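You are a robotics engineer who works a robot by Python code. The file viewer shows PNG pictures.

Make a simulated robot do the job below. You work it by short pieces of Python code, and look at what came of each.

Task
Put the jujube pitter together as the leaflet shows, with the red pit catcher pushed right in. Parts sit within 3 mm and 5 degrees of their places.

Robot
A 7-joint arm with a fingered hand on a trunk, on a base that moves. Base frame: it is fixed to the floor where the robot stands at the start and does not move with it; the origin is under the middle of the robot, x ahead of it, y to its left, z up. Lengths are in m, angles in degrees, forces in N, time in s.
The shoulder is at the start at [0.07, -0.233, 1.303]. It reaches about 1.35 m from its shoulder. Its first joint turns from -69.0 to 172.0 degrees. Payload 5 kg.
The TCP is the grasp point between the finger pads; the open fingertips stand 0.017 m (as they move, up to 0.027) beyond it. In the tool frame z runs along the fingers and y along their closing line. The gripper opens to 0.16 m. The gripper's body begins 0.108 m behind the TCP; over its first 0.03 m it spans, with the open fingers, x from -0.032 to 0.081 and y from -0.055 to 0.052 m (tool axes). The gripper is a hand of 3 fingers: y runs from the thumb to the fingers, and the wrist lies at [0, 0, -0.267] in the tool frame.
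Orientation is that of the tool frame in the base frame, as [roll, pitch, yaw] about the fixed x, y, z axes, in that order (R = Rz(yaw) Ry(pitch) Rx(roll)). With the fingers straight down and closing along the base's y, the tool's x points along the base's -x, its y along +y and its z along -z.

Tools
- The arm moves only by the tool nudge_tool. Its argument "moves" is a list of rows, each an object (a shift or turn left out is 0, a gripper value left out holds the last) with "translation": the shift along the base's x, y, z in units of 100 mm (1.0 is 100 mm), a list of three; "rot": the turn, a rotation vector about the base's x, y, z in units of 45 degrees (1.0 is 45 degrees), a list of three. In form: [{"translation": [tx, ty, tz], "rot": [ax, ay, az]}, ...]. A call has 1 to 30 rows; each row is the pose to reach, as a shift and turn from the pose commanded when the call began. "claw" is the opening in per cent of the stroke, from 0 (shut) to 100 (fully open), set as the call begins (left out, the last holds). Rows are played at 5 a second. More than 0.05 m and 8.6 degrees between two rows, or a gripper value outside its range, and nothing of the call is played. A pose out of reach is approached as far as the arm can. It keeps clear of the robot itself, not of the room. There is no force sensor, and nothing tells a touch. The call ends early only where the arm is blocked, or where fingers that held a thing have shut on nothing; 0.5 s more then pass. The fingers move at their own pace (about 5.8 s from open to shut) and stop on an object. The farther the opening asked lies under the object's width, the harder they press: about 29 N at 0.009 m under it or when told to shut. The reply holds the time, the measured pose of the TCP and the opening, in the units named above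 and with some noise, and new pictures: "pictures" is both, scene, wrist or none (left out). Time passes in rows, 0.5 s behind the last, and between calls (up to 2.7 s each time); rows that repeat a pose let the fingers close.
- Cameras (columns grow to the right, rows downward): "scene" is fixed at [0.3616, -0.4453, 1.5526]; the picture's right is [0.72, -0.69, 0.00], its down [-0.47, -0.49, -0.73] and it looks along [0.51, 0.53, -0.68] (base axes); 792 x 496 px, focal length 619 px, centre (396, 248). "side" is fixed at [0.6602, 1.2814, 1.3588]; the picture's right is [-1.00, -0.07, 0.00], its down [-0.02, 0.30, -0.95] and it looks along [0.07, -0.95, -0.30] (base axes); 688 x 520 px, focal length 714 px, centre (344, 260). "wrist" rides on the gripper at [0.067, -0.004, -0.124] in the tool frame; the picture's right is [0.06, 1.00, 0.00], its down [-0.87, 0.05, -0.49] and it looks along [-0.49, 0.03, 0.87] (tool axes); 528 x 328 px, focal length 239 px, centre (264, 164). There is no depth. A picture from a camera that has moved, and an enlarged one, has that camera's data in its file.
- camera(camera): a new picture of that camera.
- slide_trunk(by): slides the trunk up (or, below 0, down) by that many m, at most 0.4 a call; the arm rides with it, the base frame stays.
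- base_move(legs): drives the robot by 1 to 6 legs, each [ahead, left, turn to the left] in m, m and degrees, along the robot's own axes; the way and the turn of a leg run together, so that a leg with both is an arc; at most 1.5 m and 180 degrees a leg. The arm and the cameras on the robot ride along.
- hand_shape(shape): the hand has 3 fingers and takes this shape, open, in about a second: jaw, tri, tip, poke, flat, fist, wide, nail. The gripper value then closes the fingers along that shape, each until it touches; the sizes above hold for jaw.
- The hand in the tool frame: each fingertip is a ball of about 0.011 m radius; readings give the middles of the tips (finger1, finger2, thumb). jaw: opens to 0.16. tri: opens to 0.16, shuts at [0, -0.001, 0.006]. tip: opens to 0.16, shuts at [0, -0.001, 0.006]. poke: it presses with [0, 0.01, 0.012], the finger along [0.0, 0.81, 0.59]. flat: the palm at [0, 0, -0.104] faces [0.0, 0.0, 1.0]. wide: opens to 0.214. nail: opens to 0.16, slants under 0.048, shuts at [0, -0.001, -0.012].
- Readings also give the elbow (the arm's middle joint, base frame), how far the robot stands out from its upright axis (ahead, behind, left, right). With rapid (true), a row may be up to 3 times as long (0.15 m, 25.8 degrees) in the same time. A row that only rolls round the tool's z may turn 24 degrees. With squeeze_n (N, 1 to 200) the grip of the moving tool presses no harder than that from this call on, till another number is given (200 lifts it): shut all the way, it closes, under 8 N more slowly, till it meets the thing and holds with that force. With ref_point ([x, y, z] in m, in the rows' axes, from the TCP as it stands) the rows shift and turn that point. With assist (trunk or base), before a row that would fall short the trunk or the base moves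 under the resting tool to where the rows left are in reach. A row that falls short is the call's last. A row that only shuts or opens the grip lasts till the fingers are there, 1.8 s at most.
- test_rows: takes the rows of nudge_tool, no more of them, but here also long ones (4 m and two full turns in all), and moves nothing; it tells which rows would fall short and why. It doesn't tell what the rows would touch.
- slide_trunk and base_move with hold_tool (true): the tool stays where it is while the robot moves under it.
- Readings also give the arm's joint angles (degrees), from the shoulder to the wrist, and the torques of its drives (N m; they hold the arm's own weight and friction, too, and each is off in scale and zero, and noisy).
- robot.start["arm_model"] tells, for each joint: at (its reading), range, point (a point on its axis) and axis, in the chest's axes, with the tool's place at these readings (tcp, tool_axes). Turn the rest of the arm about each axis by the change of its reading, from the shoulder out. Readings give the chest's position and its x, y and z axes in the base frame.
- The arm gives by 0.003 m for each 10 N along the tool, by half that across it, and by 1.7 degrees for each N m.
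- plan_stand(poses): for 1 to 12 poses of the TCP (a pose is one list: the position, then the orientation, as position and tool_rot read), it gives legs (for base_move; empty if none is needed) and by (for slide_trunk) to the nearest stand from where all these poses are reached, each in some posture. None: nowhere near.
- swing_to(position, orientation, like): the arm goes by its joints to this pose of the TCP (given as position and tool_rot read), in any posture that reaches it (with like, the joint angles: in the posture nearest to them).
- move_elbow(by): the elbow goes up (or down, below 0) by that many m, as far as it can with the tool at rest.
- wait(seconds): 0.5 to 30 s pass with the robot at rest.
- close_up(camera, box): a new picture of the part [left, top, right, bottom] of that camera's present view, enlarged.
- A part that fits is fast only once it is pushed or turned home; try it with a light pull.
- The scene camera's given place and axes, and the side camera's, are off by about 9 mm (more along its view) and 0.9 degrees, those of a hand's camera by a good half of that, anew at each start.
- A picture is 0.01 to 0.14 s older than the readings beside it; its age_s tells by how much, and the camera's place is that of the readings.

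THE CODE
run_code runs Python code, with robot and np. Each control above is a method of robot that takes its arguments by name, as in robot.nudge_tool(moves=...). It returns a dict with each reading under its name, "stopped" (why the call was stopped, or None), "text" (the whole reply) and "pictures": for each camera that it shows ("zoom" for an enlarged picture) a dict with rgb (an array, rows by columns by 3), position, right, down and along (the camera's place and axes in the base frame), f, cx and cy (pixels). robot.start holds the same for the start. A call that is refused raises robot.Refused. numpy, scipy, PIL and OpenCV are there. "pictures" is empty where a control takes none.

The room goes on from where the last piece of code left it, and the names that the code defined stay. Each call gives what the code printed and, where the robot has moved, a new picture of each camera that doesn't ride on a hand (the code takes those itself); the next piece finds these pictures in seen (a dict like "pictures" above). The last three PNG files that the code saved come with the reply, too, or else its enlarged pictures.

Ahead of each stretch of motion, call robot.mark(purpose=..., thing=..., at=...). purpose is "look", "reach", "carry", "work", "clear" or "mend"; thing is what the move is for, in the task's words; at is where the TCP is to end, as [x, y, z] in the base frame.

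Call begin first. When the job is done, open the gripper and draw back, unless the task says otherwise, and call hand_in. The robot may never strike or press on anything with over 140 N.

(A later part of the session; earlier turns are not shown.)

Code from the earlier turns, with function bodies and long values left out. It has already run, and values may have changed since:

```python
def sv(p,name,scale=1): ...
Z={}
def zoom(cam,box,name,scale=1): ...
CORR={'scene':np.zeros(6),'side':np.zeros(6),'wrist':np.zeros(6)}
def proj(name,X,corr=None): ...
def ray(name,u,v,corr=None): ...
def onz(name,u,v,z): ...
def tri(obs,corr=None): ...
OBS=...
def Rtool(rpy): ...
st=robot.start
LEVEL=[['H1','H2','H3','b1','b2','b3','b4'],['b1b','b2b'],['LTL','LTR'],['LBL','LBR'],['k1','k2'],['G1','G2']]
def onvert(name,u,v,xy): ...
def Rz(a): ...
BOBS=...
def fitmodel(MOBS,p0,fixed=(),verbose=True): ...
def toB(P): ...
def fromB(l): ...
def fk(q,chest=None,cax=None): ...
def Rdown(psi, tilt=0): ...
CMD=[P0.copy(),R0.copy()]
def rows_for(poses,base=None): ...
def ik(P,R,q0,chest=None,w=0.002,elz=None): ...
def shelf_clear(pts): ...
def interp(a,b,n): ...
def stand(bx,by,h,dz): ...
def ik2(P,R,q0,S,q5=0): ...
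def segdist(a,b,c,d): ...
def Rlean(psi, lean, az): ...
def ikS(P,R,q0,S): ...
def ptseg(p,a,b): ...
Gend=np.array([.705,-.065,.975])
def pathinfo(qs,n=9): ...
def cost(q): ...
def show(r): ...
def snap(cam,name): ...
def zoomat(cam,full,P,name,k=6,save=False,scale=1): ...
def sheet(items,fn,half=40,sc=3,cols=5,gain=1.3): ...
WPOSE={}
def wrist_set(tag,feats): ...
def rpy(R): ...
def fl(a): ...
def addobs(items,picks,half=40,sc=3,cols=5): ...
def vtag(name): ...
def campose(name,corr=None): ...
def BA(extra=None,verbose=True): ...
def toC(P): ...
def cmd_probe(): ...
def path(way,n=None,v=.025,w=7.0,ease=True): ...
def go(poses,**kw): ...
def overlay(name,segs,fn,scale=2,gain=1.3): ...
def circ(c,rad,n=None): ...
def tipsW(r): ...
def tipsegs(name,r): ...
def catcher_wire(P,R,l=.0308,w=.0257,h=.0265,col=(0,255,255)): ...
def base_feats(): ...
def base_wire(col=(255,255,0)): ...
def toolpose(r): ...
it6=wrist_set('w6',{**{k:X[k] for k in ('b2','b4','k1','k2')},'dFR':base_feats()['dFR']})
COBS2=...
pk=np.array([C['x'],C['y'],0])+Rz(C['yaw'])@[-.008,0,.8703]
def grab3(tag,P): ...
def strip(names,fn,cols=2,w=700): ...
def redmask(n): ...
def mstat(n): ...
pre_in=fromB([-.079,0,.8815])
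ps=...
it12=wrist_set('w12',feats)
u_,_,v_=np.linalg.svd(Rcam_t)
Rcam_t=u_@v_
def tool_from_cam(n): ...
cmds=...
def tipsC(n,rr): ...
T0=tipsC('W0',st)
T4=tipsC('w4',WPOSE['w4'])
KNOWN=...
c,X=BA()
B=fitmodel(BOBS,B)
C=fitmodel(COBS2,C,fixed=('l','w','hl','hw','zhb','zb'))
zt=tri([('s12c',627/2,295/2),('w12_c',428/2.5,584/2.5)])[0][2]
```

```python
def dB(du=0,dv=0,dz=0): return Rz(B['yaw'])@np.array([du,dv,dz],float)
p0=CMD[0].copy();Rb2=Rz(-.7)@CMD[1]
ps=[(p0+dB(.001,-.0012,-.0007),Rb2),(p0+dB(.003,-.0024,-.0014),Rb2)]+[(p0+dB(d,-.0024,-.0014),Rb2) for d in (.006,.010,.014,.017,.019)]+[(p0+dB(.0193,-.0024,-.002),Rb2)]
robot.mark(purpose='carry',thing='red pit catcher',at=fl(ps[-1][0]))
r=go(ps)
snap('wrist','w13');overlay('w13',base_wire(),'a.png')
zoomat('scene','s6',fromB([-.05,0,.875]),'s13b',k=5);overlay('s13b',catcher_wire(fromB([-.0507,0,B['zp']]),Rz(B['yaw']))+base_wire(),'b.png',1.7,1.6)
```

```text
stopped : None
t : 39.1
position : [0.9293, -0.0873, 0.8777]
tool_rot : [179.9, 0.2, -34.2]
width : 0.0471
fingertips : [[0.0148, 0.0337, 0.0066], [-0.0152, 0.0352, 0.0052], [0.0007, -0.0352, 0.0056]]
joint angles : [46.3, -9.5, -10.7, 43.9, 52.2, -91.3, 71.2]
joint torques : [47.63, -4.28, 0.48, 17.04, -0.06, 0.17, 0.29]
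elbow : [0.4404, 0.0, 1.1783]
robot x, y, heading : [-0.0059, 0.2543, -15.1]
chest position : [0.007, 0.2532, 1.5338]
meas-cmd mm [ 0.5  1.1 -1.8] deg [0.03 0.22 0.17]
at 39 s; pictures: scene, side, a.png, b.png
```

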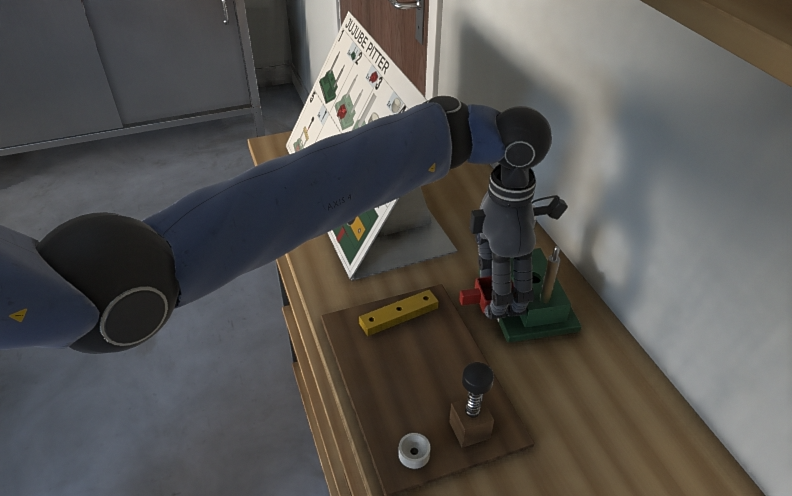

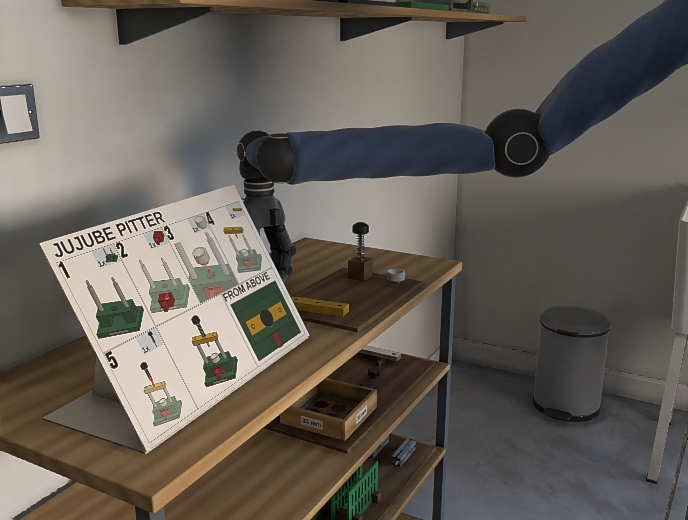

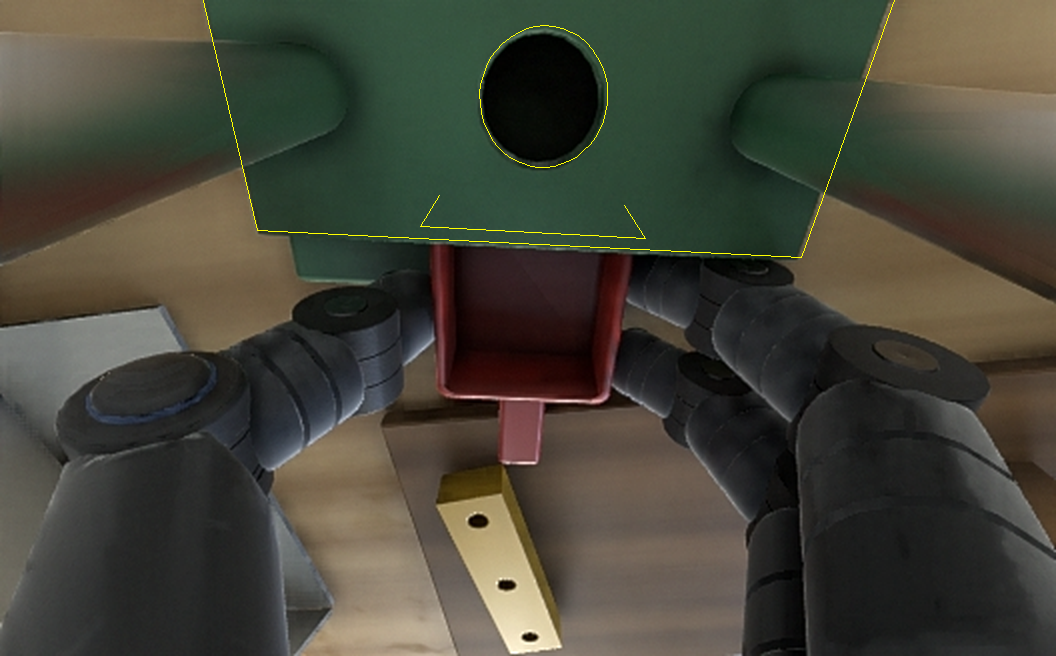

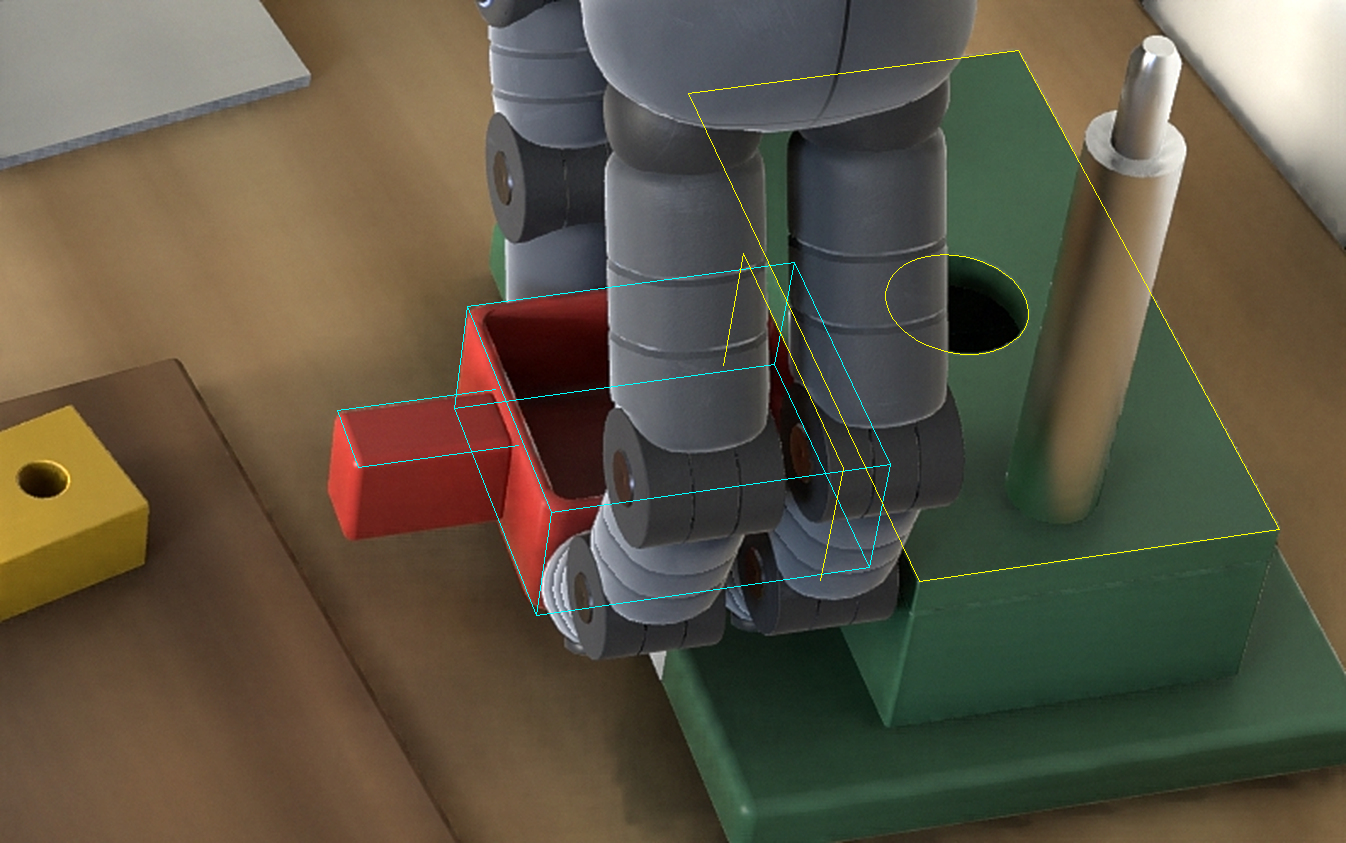

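```python
WPOSE['w13']=r
it13=wrist_set('w13',{**{k:X[k] for k in ('H1','H2','H3','b3','b4','dFL','dFR')}})
TH=np.array([0,-.0442,.0052]);Rp=Rdown(B['yaw'],-14)
def thumb_at(u,v,z,R): return (fromB([u,v,z])-R@TH,R)
print(toB(CMD[0]+CMD[1]@TH))
ps=[tuple(CMD)]*3+path([thumb_at(-.085,.044,.876,Rdown(B['yaw'],-6)),thumb_at(-.119,.038,.875,Rp),thumb_at(-.127,.018,.873,Rp),thumb_at(-.126,0,.872,Rp)],n=12)
print(robot.test_rows(moves=rows_for(ps+[thumb_at(-.072,0,.872,Rp)]))['text'])
robot.mark(purpose='reach',thing='handle of the red pit catcher',at=fl(ps[-1][0]))
r=go(ps,claw=40)
print([toB(t) for t in tipsW(r)])
snap('wrist','w14');overlay('w14',base_wire(),'a.png')
zoomat('scene','s6',fromB([-.08,0,.875]),'s14b',k=5);overlay('s14b',catcher_wire(fromB([-.0507,0,B['zp']]),Rz(B['yaw']))+base_wire(),'b.png',1.7,1.6)
```

```text
[-0.0584  0.0441  0.8743]
every row is in reach
fingertips at the last pose, as now bent (base frame): [[0.887, -0.154, 0.873], [0.862, -0.138, 0.867], [0.913, -0.088, 0.872]]
stopped : None
t : 43.3
position : [0.8471, -0.0866, 0.8773]
tool_rot : [-179.9, -13.9, -33.7]
width : 0.0631
fingertips : [[0.0152, 0.042, 0.0066], [-0.0155, 0.0424, 0.0055], [-0.0001, -0.0441, 0.0054]]
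joint angles : [30.8, -1.7, -25.1, 72.5, 64.3, -92.0, 68.2]
joint torques : [39.5, -5.53, 4.16, 15.64, -0.19, 0.72, 0.28]
elbow : [0.3184, -0.0388, 1.0682]
robot x, y, heading : [-0.0059, 0.2543, -15.1]
chest position : [0.0049, 0.2528, 1.532]
meas-cmd mm [-0.3  0.3  0.3] deg [0.14 0.03 0.15]
[array([-0.1112, -0.0861,  0.8745]), array([-0.1413, -0.0866,  0.8682]), array([-0.1266, -0.    ,  0.8721])]
at 43 s; pictures: scene, side, a.png, b.png
```

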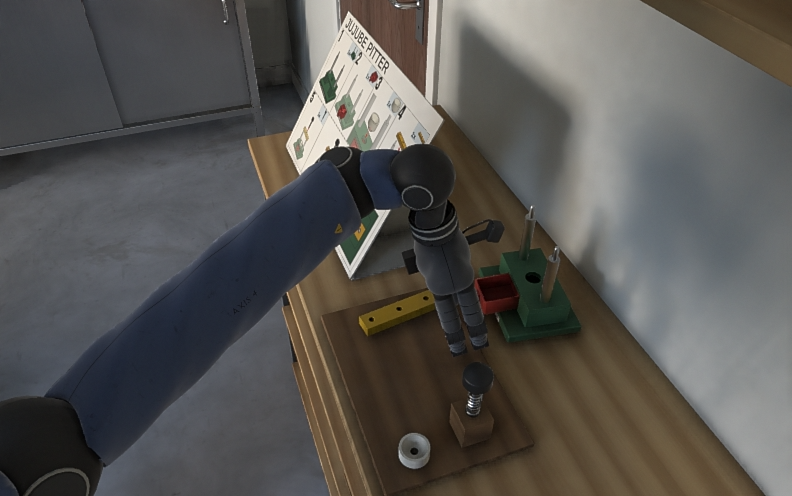

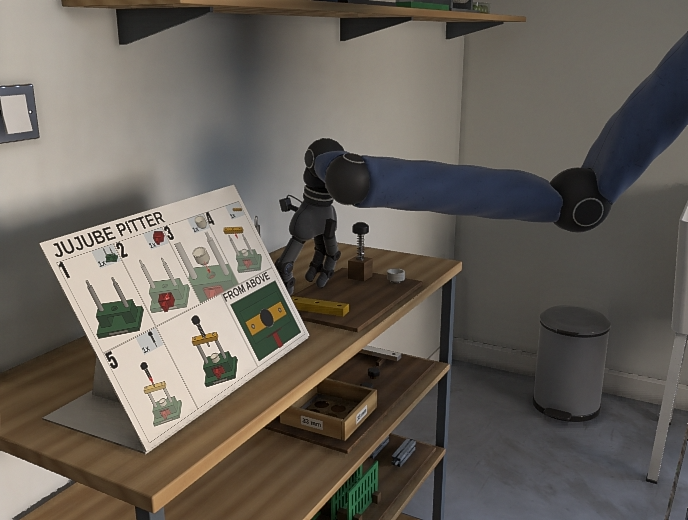

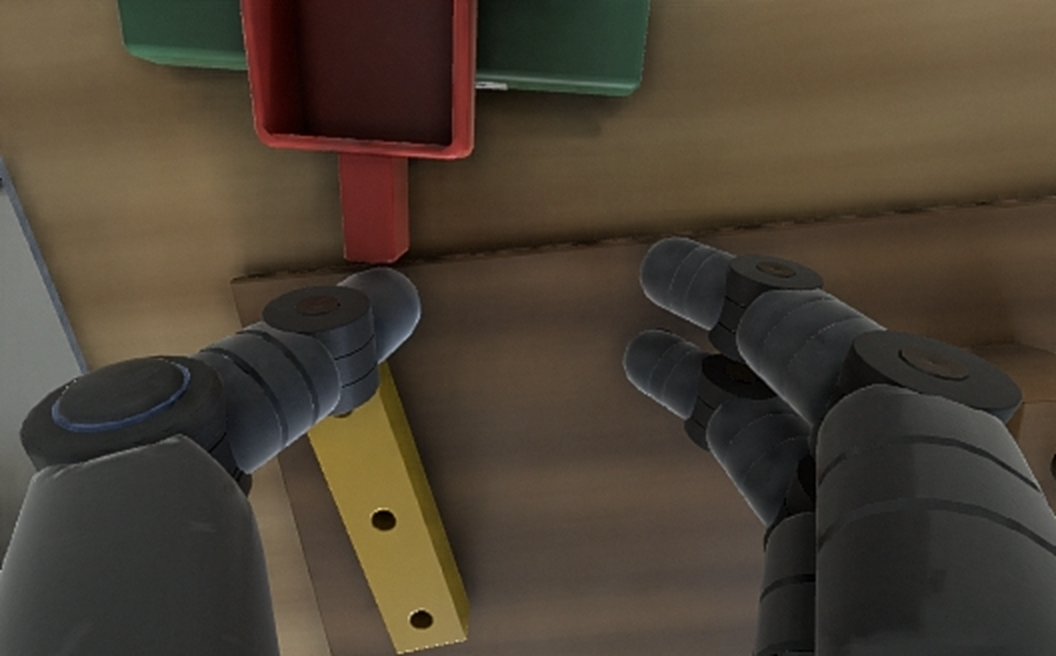

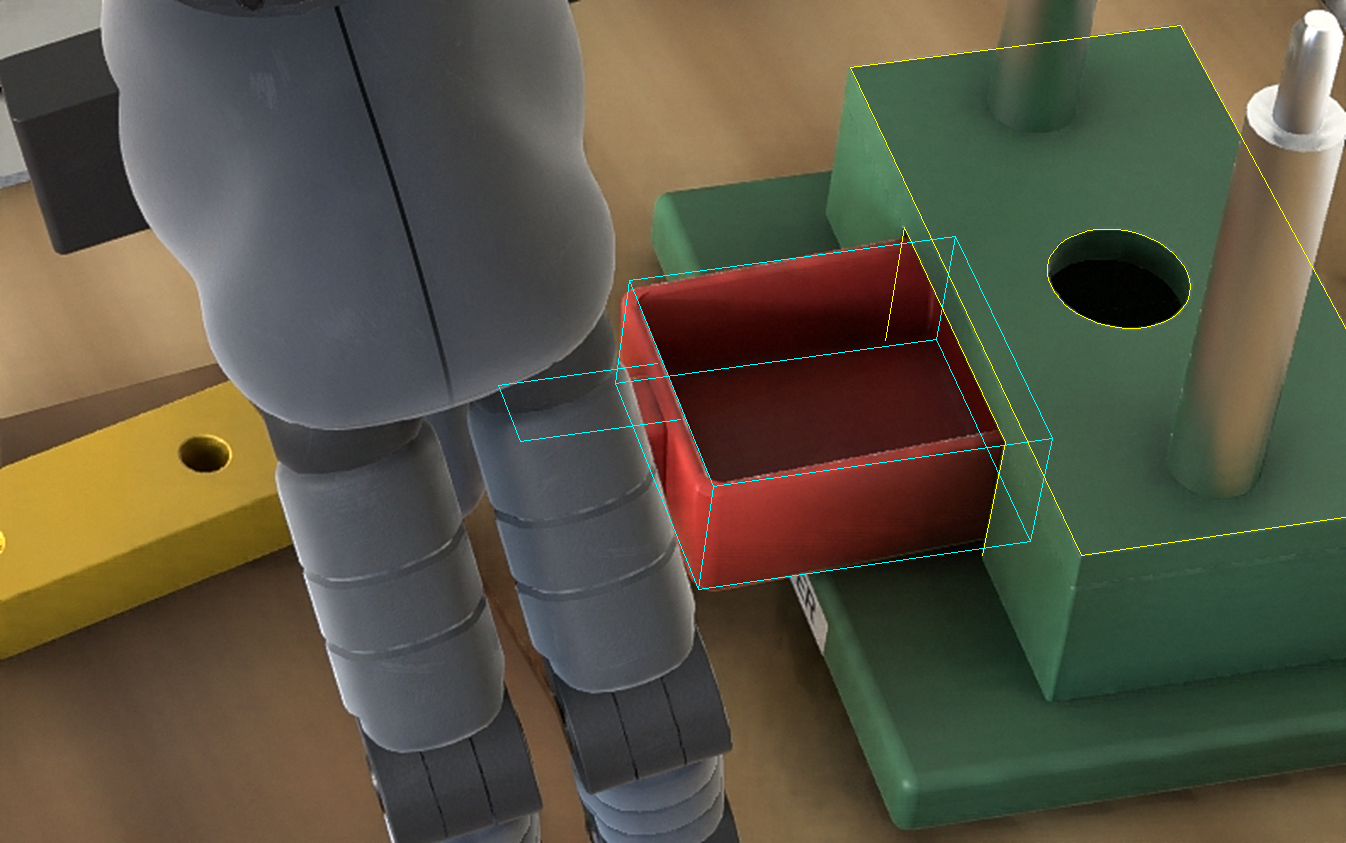

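```python
us=[-.123,-.119,-.114,-.108,-.101,-.094,-.087,-.081,-.077,-.0745,-.073]
zs=[.8712,.8717,.873,.874,.8743,.8743,.8743,.8743,.8743,.8743,.8743]
ps=[thumb_at(u,0,z,Rp) for u,z in zip(us,zs)]
robot.mark(purpose='work',thing='red pit catcher (push right in)',at=fl(ps[-1][0]))
r=go(ps)
print([toB(t) for t in tipsW(r)])
cwf=catcher_wire(fromB([-.002,0,B['zp']]),Rz(B['yaw']))
snap('wrist','w15');zoom('wrist',[60,0,330,180],'w15_c');overlay('w15_c',cwf+base_wire(),'a.png')
zoomat('scene','s6',fromB([-.03,0,.885]),'s15b',k=4);overlay('s15b',cwf+base_wire(),'b.png',1.7,1.6)
```

```text
stopped : None
t : 45.8
position : [0.8931, -0.1159, 0.8779]
tool_rot : [-179.9, -13.8, -33.8]
width : 0.0631
fingertips : [[0.0152, 0.042, 0.0066], [-0.0155, 0.0424, 0.0055], [-0.0001, -0.0441, 0.0054]]
joint angles : [34.7, -5.7, -16.3, 64.6, 58.5, -86.0, 66.9]
joint torques : [41.79, -4.89, 2.97, 15.6, -0.35, 0.39, 0.25]
elbow : [0.36, -0.0128, 1.094]
robot x, y, heading : [-0.0059, 0.2543, -15.1]
chest position : [0.0054, 0.253, 1.532]
meas-cmd mm [ 1.7  0.5 -1.4] deg [0.19 0.11 0.05]
[array([-0.0568, -0.0848,  0.875 ]), array([-0.0869, -0.0853,  0.8688]), array([-0.072 ,  0.0012,  0.8727])]
w15_c (328, 528, 3) 435.9 389.7 298.8
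at 46 s; pictures: scene, side, w15_c.png, a.png, b.png
```

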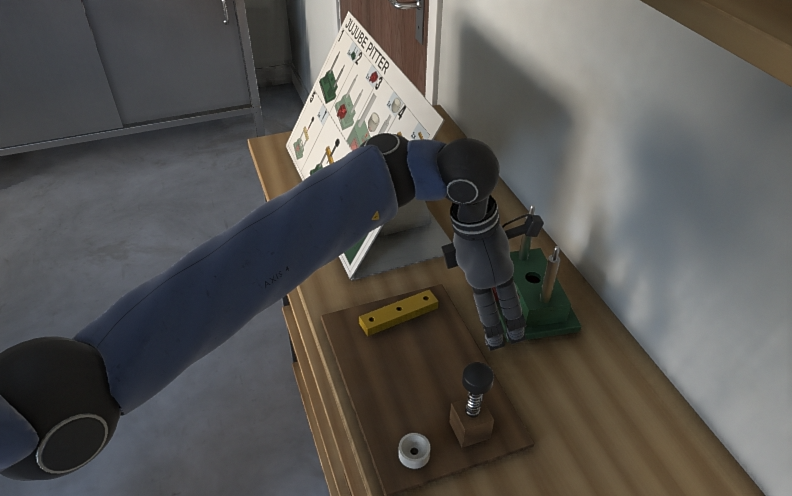

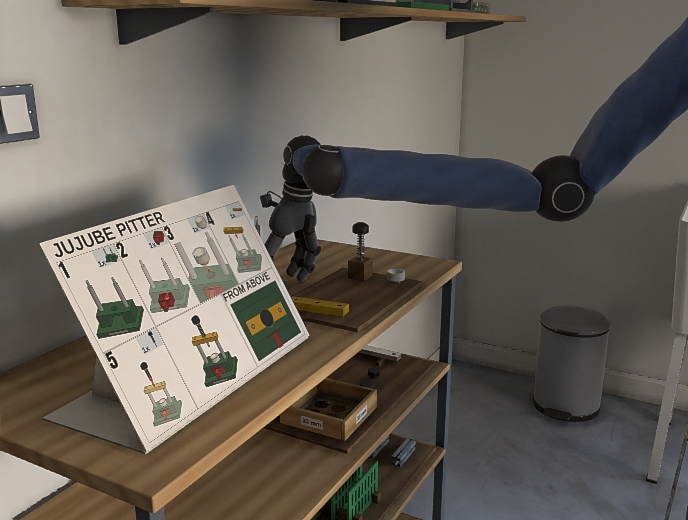

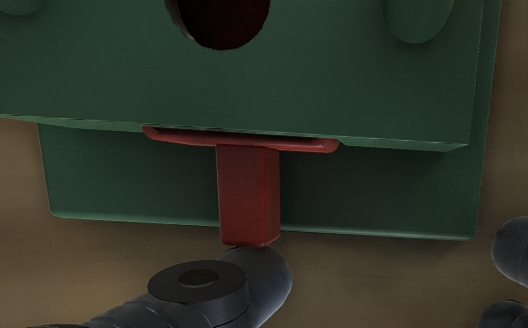

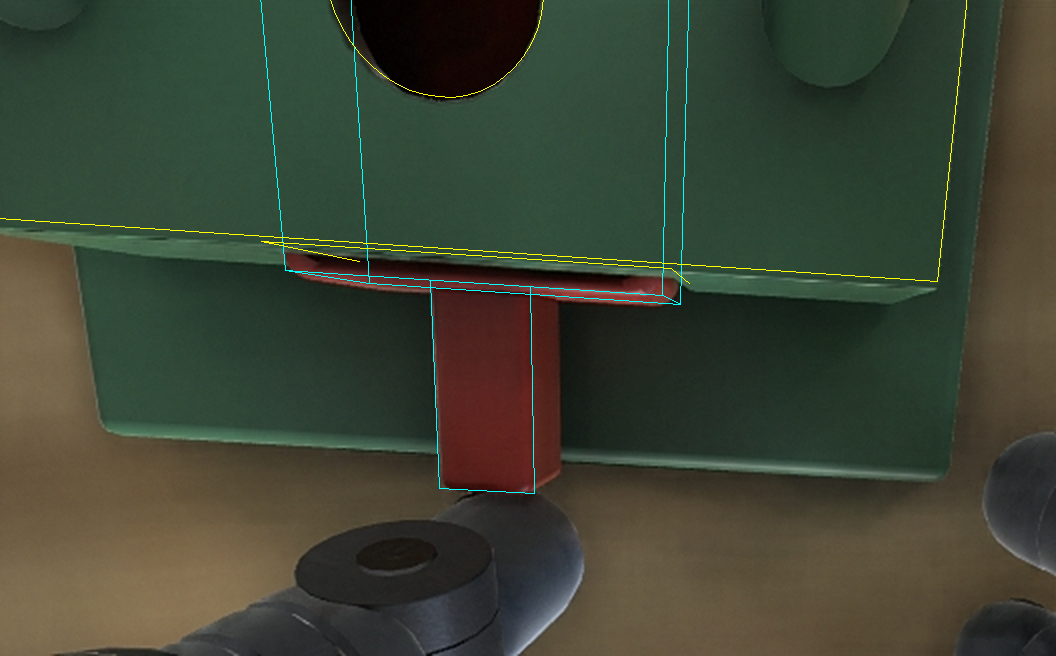

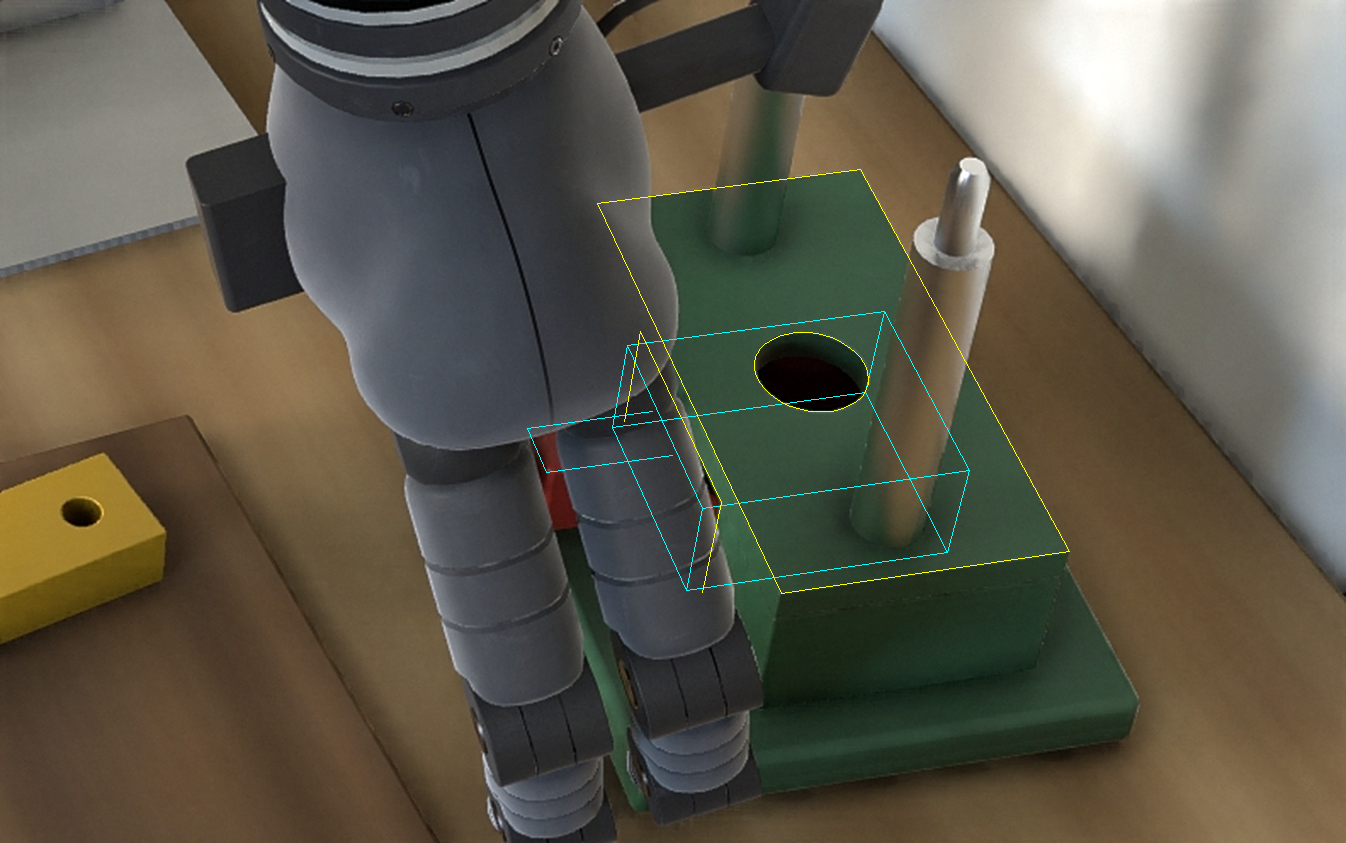

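```python
ps=[thumb_at(-.072,0,.8743,Rp),thumb_at(-.0708,0,.8743,Rp)]
robot.mark(purpose='work',thing='red pit catcher (push right in)',at=fl(ps[-1][0]))
r=go(ps)
zoom('wrist',[60,0,330,180],'w16_c');overlay('w16_c',cwf+base_wire(),'a.png')
zoomat('scene','s6',fromB([-.03,0,.885]),'s16b',k=4);overlay('s16b',cwf+base_wire(),'b.png',1.7,1.6)
zoom('wrist',[125,50,257,110],'w16_d',2)
```

```text
stopped : None
t : 46.5
position : [0.8938, -0.117, 0.8783]
tool_rot : [-179.8, -13.8, -33.7]
width : 0.0631
fingertips : [[0.0152, 0.042, 0.0066], [-0.0155, 0.0424, 0.0055], [-0.0001, -0.0441, 0.0054]]
joint angles : [34.9, -5.7, -16.1, 64.4, 58.4, -85.9, 66.9]
joint torques : [43.86, -2.76, 3.6, 16.28, -0.15, 1.1, 0.32]
elbow : [0.3578, -0.0117, 1.0948]
robot x, y, heading : [-0.0059, 0.2543, -15.1]
chest position : [0.0053, 0.2531, 1.532]
meas-cmd mm [ 0.5  0.6 -1. ] deg [0.27 0.06 0.18]
w16_c (328, 528, 3) 435.9 389.7 298.8
w16_d (328, 528, 3) 957.0 556.0 500.0
at 46 s; pictures: scene, side, a.png, b.png, w16_d.png
```

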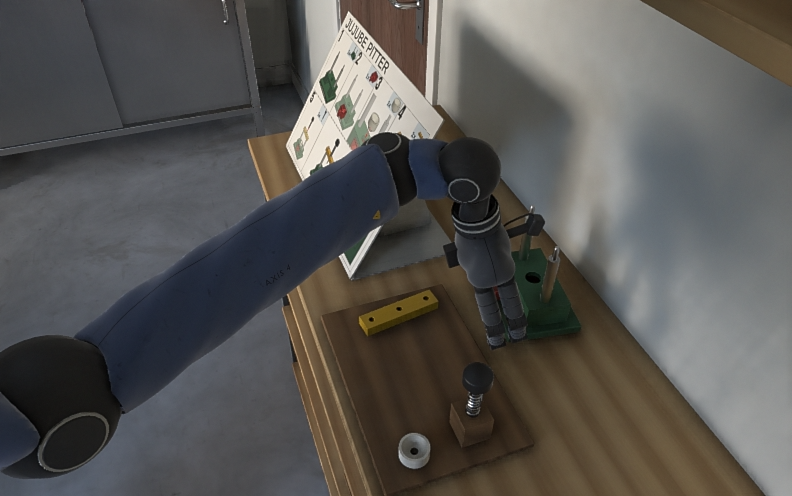

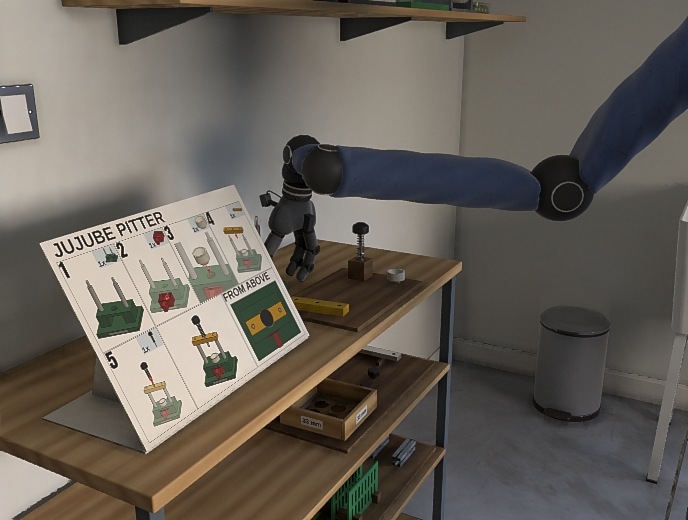

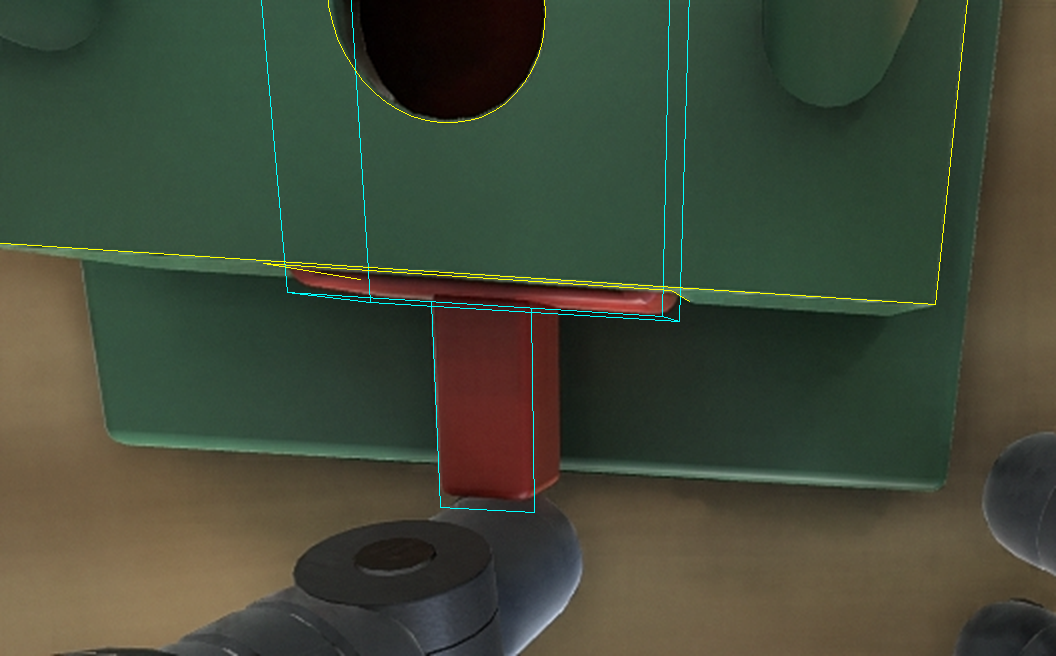

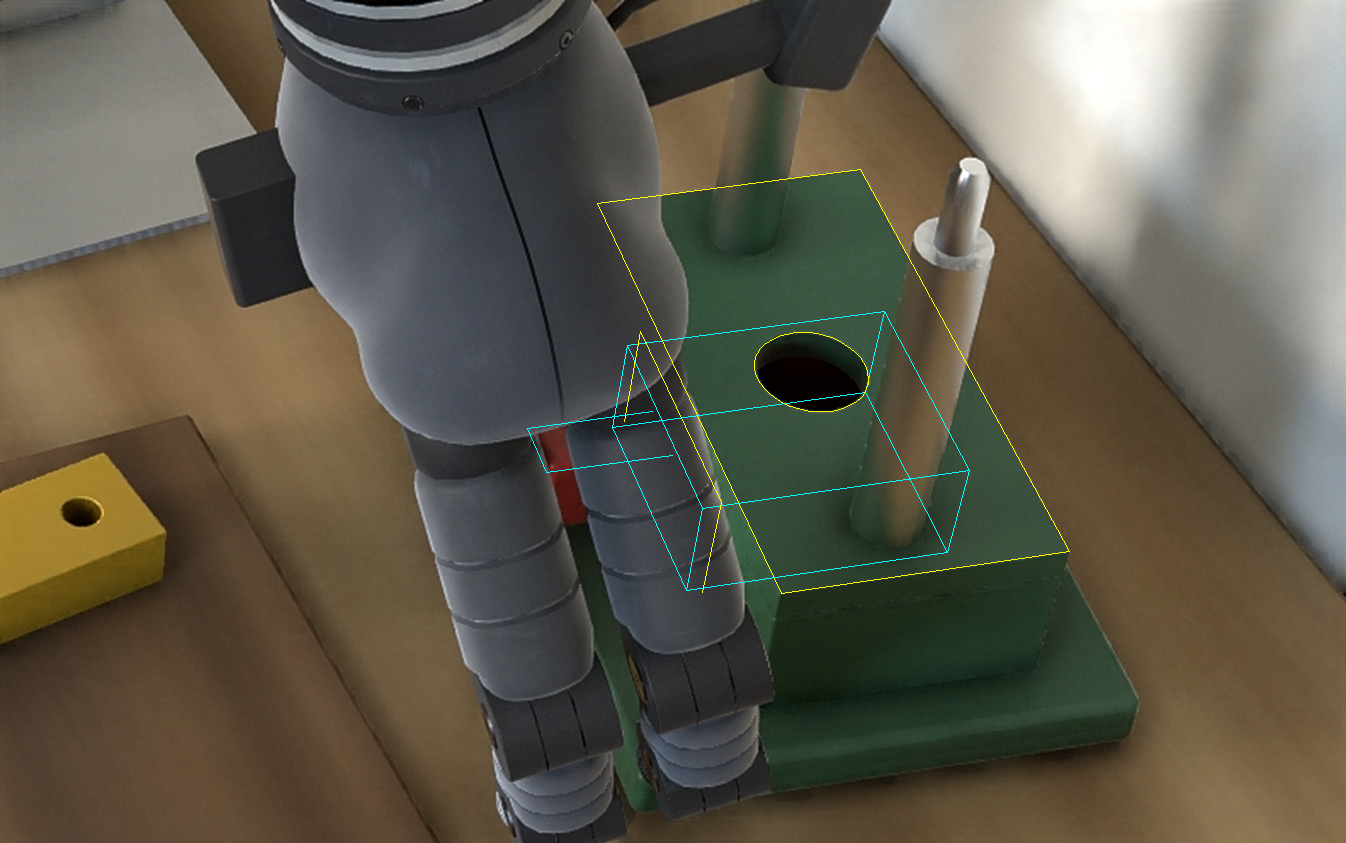

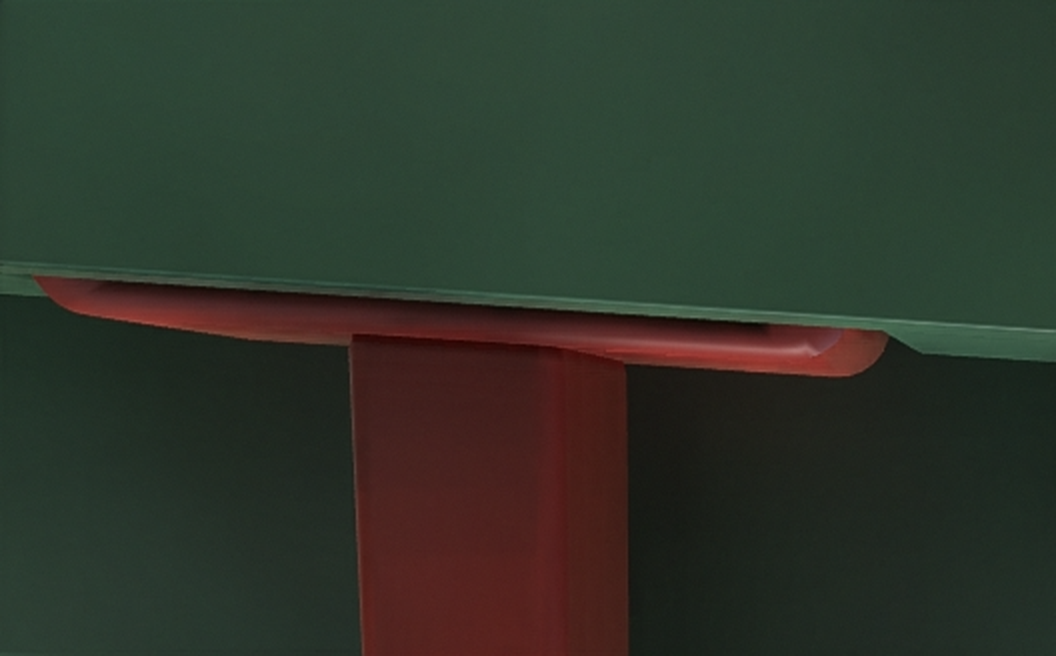

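```python
cup=tri([('s_cup',236,366),('d_red',790/2,255/2)]);print(cup);cup=cup[0]
pl=tri([('s_cup',467,228),('d_pl',302,263)]);print(pl);pl=pl[0]
Rk=Rdown(8);ck=np.r_[cup[:2],cup[2]-.0058+.0057]-Rk@[0,.002,0];print(ck)
way=[(CMD[0]+dB(-.014,.002,.004),Rp),(np.array([.84,-.088,.903]),Rdown(-24,-9)),(np.array([.74,-.083,.905]),Rdown(-8,-3)),(np.array([.675,-.11,.903]),Rdown(4)),(ck+[.002,.012,.026],Rk),(ck+[0,0,.014],Rk),(ck,Rk)]
ps=path(way,n=26)
print(robot.test_rows(moves=rows_for(ps))['text'])
HANDPTS=[([sx*.015,y,z],.0135) for sx in (1,-1) for y,z in ((.042,.006),(.056,-.012),(.066,-.05),(.048,-.08),(.03,-.105))]+[([0,y,z],.014) for y,z in ((-.044,.005),(-.054,-.014),(-.068,-.055),(-.05,-.085))]+[([.075,-.004,-.134],.017),([-.04,0,-.132],.017),([0,.02,-.135],.036),([0,-.02,-.135],.036)]
def clear_cyl(ps,xy,rad,ztop,pts=HANDPTS):
    best=(9,)
    for i,(p,R) in enumerate(ps):
        for q,rr in pts:
            w=p+R@q;d=np.hypot(max(0,np.linalg.norm(w[:2]-xy[:2])-rad),max(0,w[2]-ztop))-rr
            if d<best[0]: best=(round(d,4),i,q)
    return best
print('knob',clear_cyl(ps,pl,.0185,.975),'block',clear_cyl(ps,pl,.029,.892),'cup',clear_cyl(ps[:-5],cup,.0192,.875))
```

```text
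(array([ 0.6565, -0.1828,  0.8741]), array([0., 0.]))
(array([ 0.7341, -0.2074,  0.8925]), array([0.0005, 0.0005]))
[ 0.6562 -0.1808  0.874 ]
every row is in reach
fingertips at the last pose, as now bent (base frame): [[0.677, -0.22, 0.867], [0.647, -0.224, 0.868], [0.65, -0.137, 0.869]]
knob (np.float64(0.016), 19, [0.015, 0.066, -0.05]) block (np.float64(0.0122), 21, [0.015, 0.042, 0.006]) cup (np.float64(0.0072), 20, [-0.015, 0.042, 0.006])
at 46 s; pictures: scene, side
```

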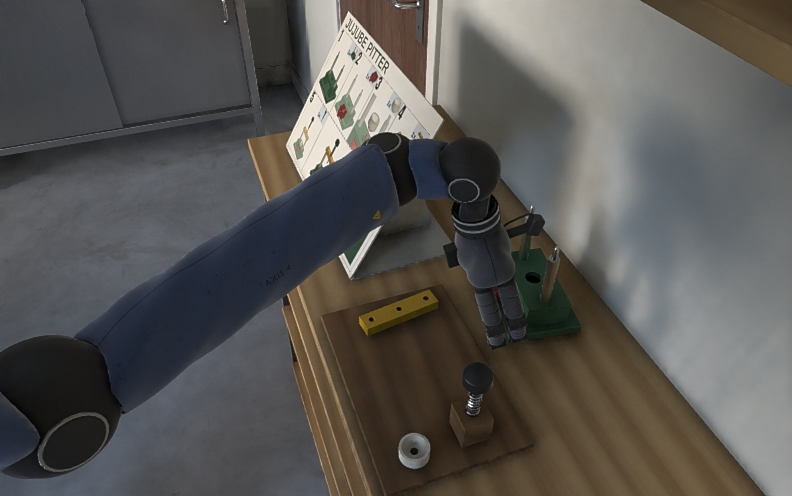

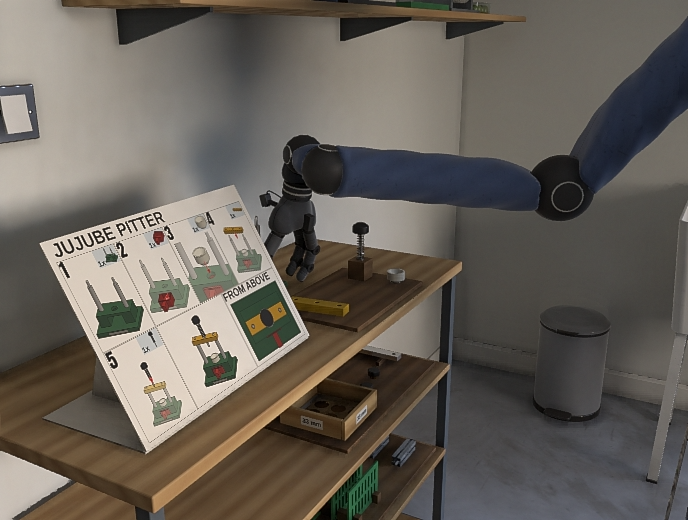

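```python
way[3]=(np.array([.668,-.108,.904]),Rdown(4));way[4]=(ck+[-.001,.012,.027],Rk)
ps=path(way,n=27)
print('knob',clear_cyl(ps,pl,.0185,.975))
robot.mark(purpose='reach',thing='white cup',at=fl(ck))
r=go(ps,claw=31)
snap('wrist','w17');zoom('wrist',[160,60,380,220],'w17_g')
cupw=[(circ(cup,.01915),(255,255,0))]
overlay('w17_g',cupw,'a.png')
zoomat('scene','s6',cup,'s17g',k=6);zoomat('side','d6',cup,'d17g',k=6)
zoomat('scene','s6',fromB([-.03,0,.885]),'s17b',k=5);overlay('s17b',cwf+base_wire(),'b.png',1.5,1.6)
strip(['s17g','d17g'],'c.png')
print(tipsW(r)-cup)
```

```text
knob (np.float64(0.0219), 20, [0.015, 0.066, -0.05])
stopped : None
t : 52.1
position : [0.6556, -0.1799, 0.8743]
tool_rot : [-179.8, 0.1, 8.0]
width : 0.0503
fingertips : [[0.0156, 0.0345, 0.0069], [-0.0149, 0.0349, 0.0056], [-0.0003, -0.0365, 0.0058]]
joint angles : [15.7, 7.8, -11.3, 95.1, 29.3, -111.8, 48.4]
joint torques : [28.37, 6.68, 4.24, 15.83, -0.07, 0.13, 0.08]
elbow : [0.1675, -0.1008, 1.0089]
robot x, y, heading : [-0.0059, 0.2543, -15.1]
chest position : [0.0035, 0.251, 1.5327]
meas-cmd mm [-0.6  0.9  0.3] deg [ 0.18  0.13 -0.  ]
w17_g (328, 528, 3) 490.4 251.7 213.2
[[ 0.0193 -0.0291 -0.0068]
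 [-0.0108 -0.0337 -0.0055]
 [-0.0063  0.039  -0.0055]]
at 52 s; pictures: scene, side, a.png, b.png, c.png
```

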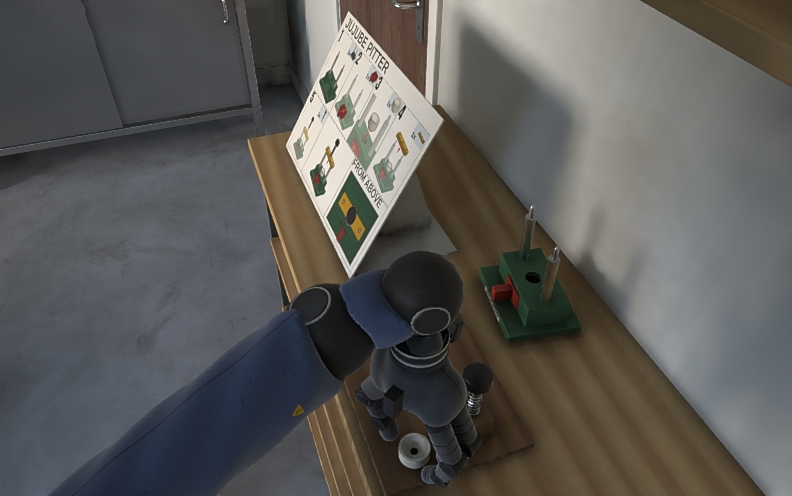

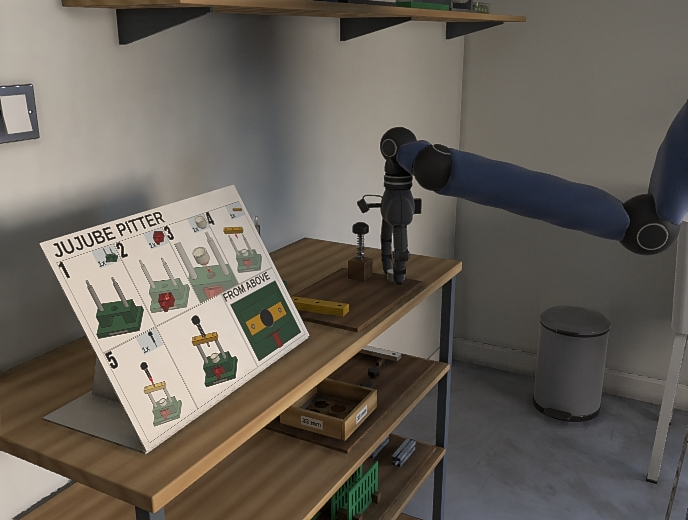

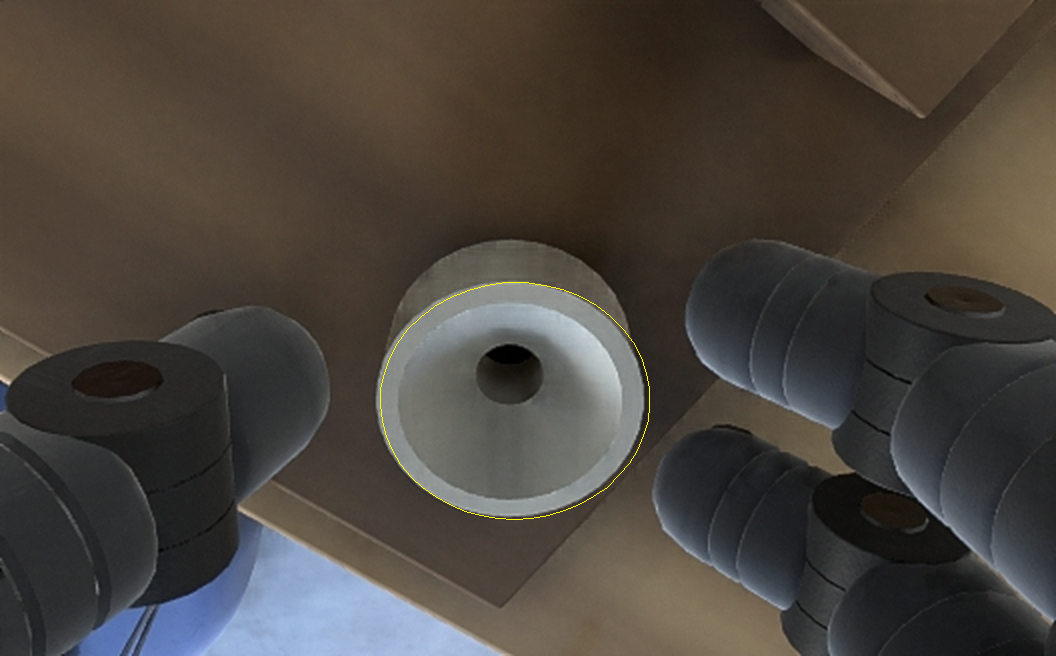

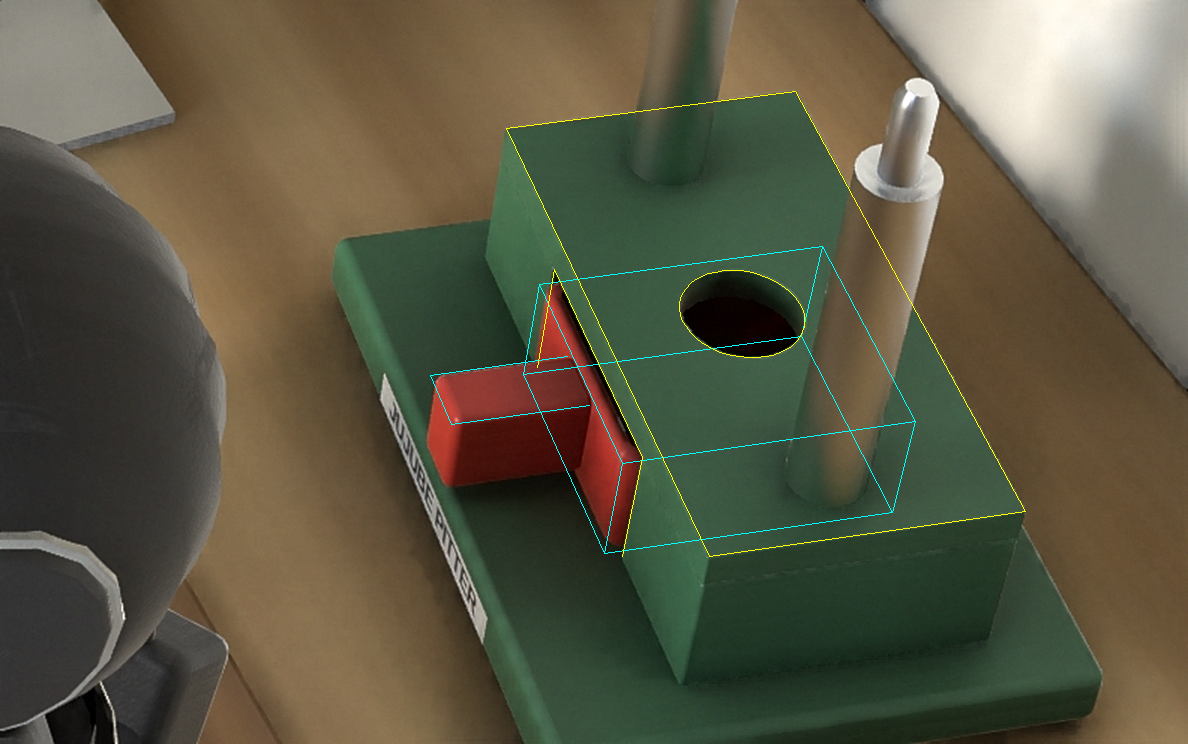

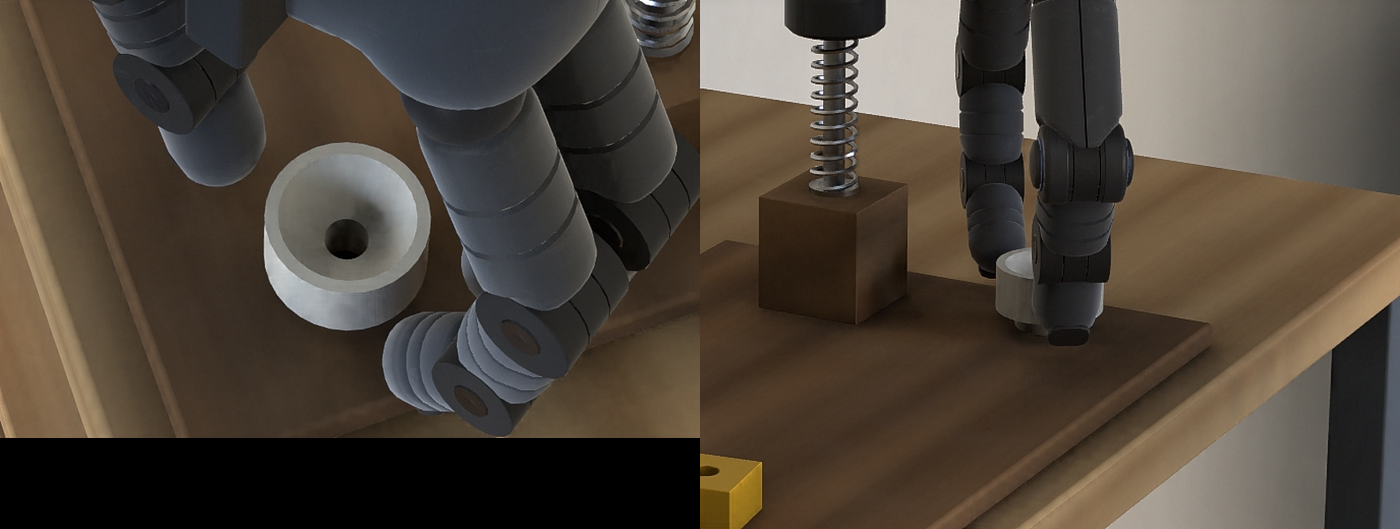

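```python
robot.mark(purpose='reach',thing='white cup',at=fl(ck))
r=go([(ck-[0,0,.0006],Rk)],claw=14,squeeze_n=8);grab3('18',cup)
robot.mark(purpose='carry',thing='white cup',at=fl(fromB([0,0,.913])))
r=go([(ck+[0,0,.003],Rk),(ck+[0,.003,.008],Rk)]);grab3('19',cup)
strip(['w18_g','w19_g','s18g','s19g','d18g','d19g'],'a.png')
```

```text
stopped : None
t : 53.1
position : [0.6564, -0.1808, 0.8747]
tool_rot : [-179.8, 0.1, 8.0]
width : 0.0316
fingertips : [[0.0144, 0.0255, 0.0057], [-0.0154, 0.0248, 0.0058], [-0.0003, -0.0258, 0.0041]]
joint angles : [15.7, 7.8, -11.3, 95.0, 29.3, -111.6, 48.4]
joint torques : [28.78, 5.71, 4.06, 14.56, 0.03, 0.25, 0.19]
elbow : [0.1675, -0.1008, 1.0089]
robot x, y, heading : [-0.0059, 0.2543, -15.1]
chest position : [0.0036, 0.2509, 1.5327]
meas-cmd mm [0.2 0.  1.3] deg [ 0.18  0.13 -0.  ]
w18_g (328, 528, 3) 490.4 251.7 213.2
stopped : None
t : 53.9
position : [0.6564, -0.1761, 0.8822]
tool_rot : [-179.9, 0.0, 8.0]
width : 0.031
fingertips : [[0.0144, 0.0255, 0.0057], [-0.0152, 0.0234, 0.0054], [-0.0003, -0.0258, 0.0041]]
joint angles : [15.9, 8.1, -11.8, 95.8, 29.2, -112.5, 49.0]
joint torques : [30.9, 6.06, 4.58, 14.25, -0.16, -0.07, 0.28]
elbow : [0.1695, -0.1036, 1.0082]
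robot x, y, heading : [-0.0059, 0.2543, -15.1]
chest position : [0.0034, 0.251, 1.5327]
meas-cmd mm [0.2 1.7 0.2] deg [0.1  0.01 0.  ]
w19_g (328, 528, 3) 490.4 251.7 213.2
at 54 s; pictures: scene, side, w18_g.png, w19_g.png, a.png
```

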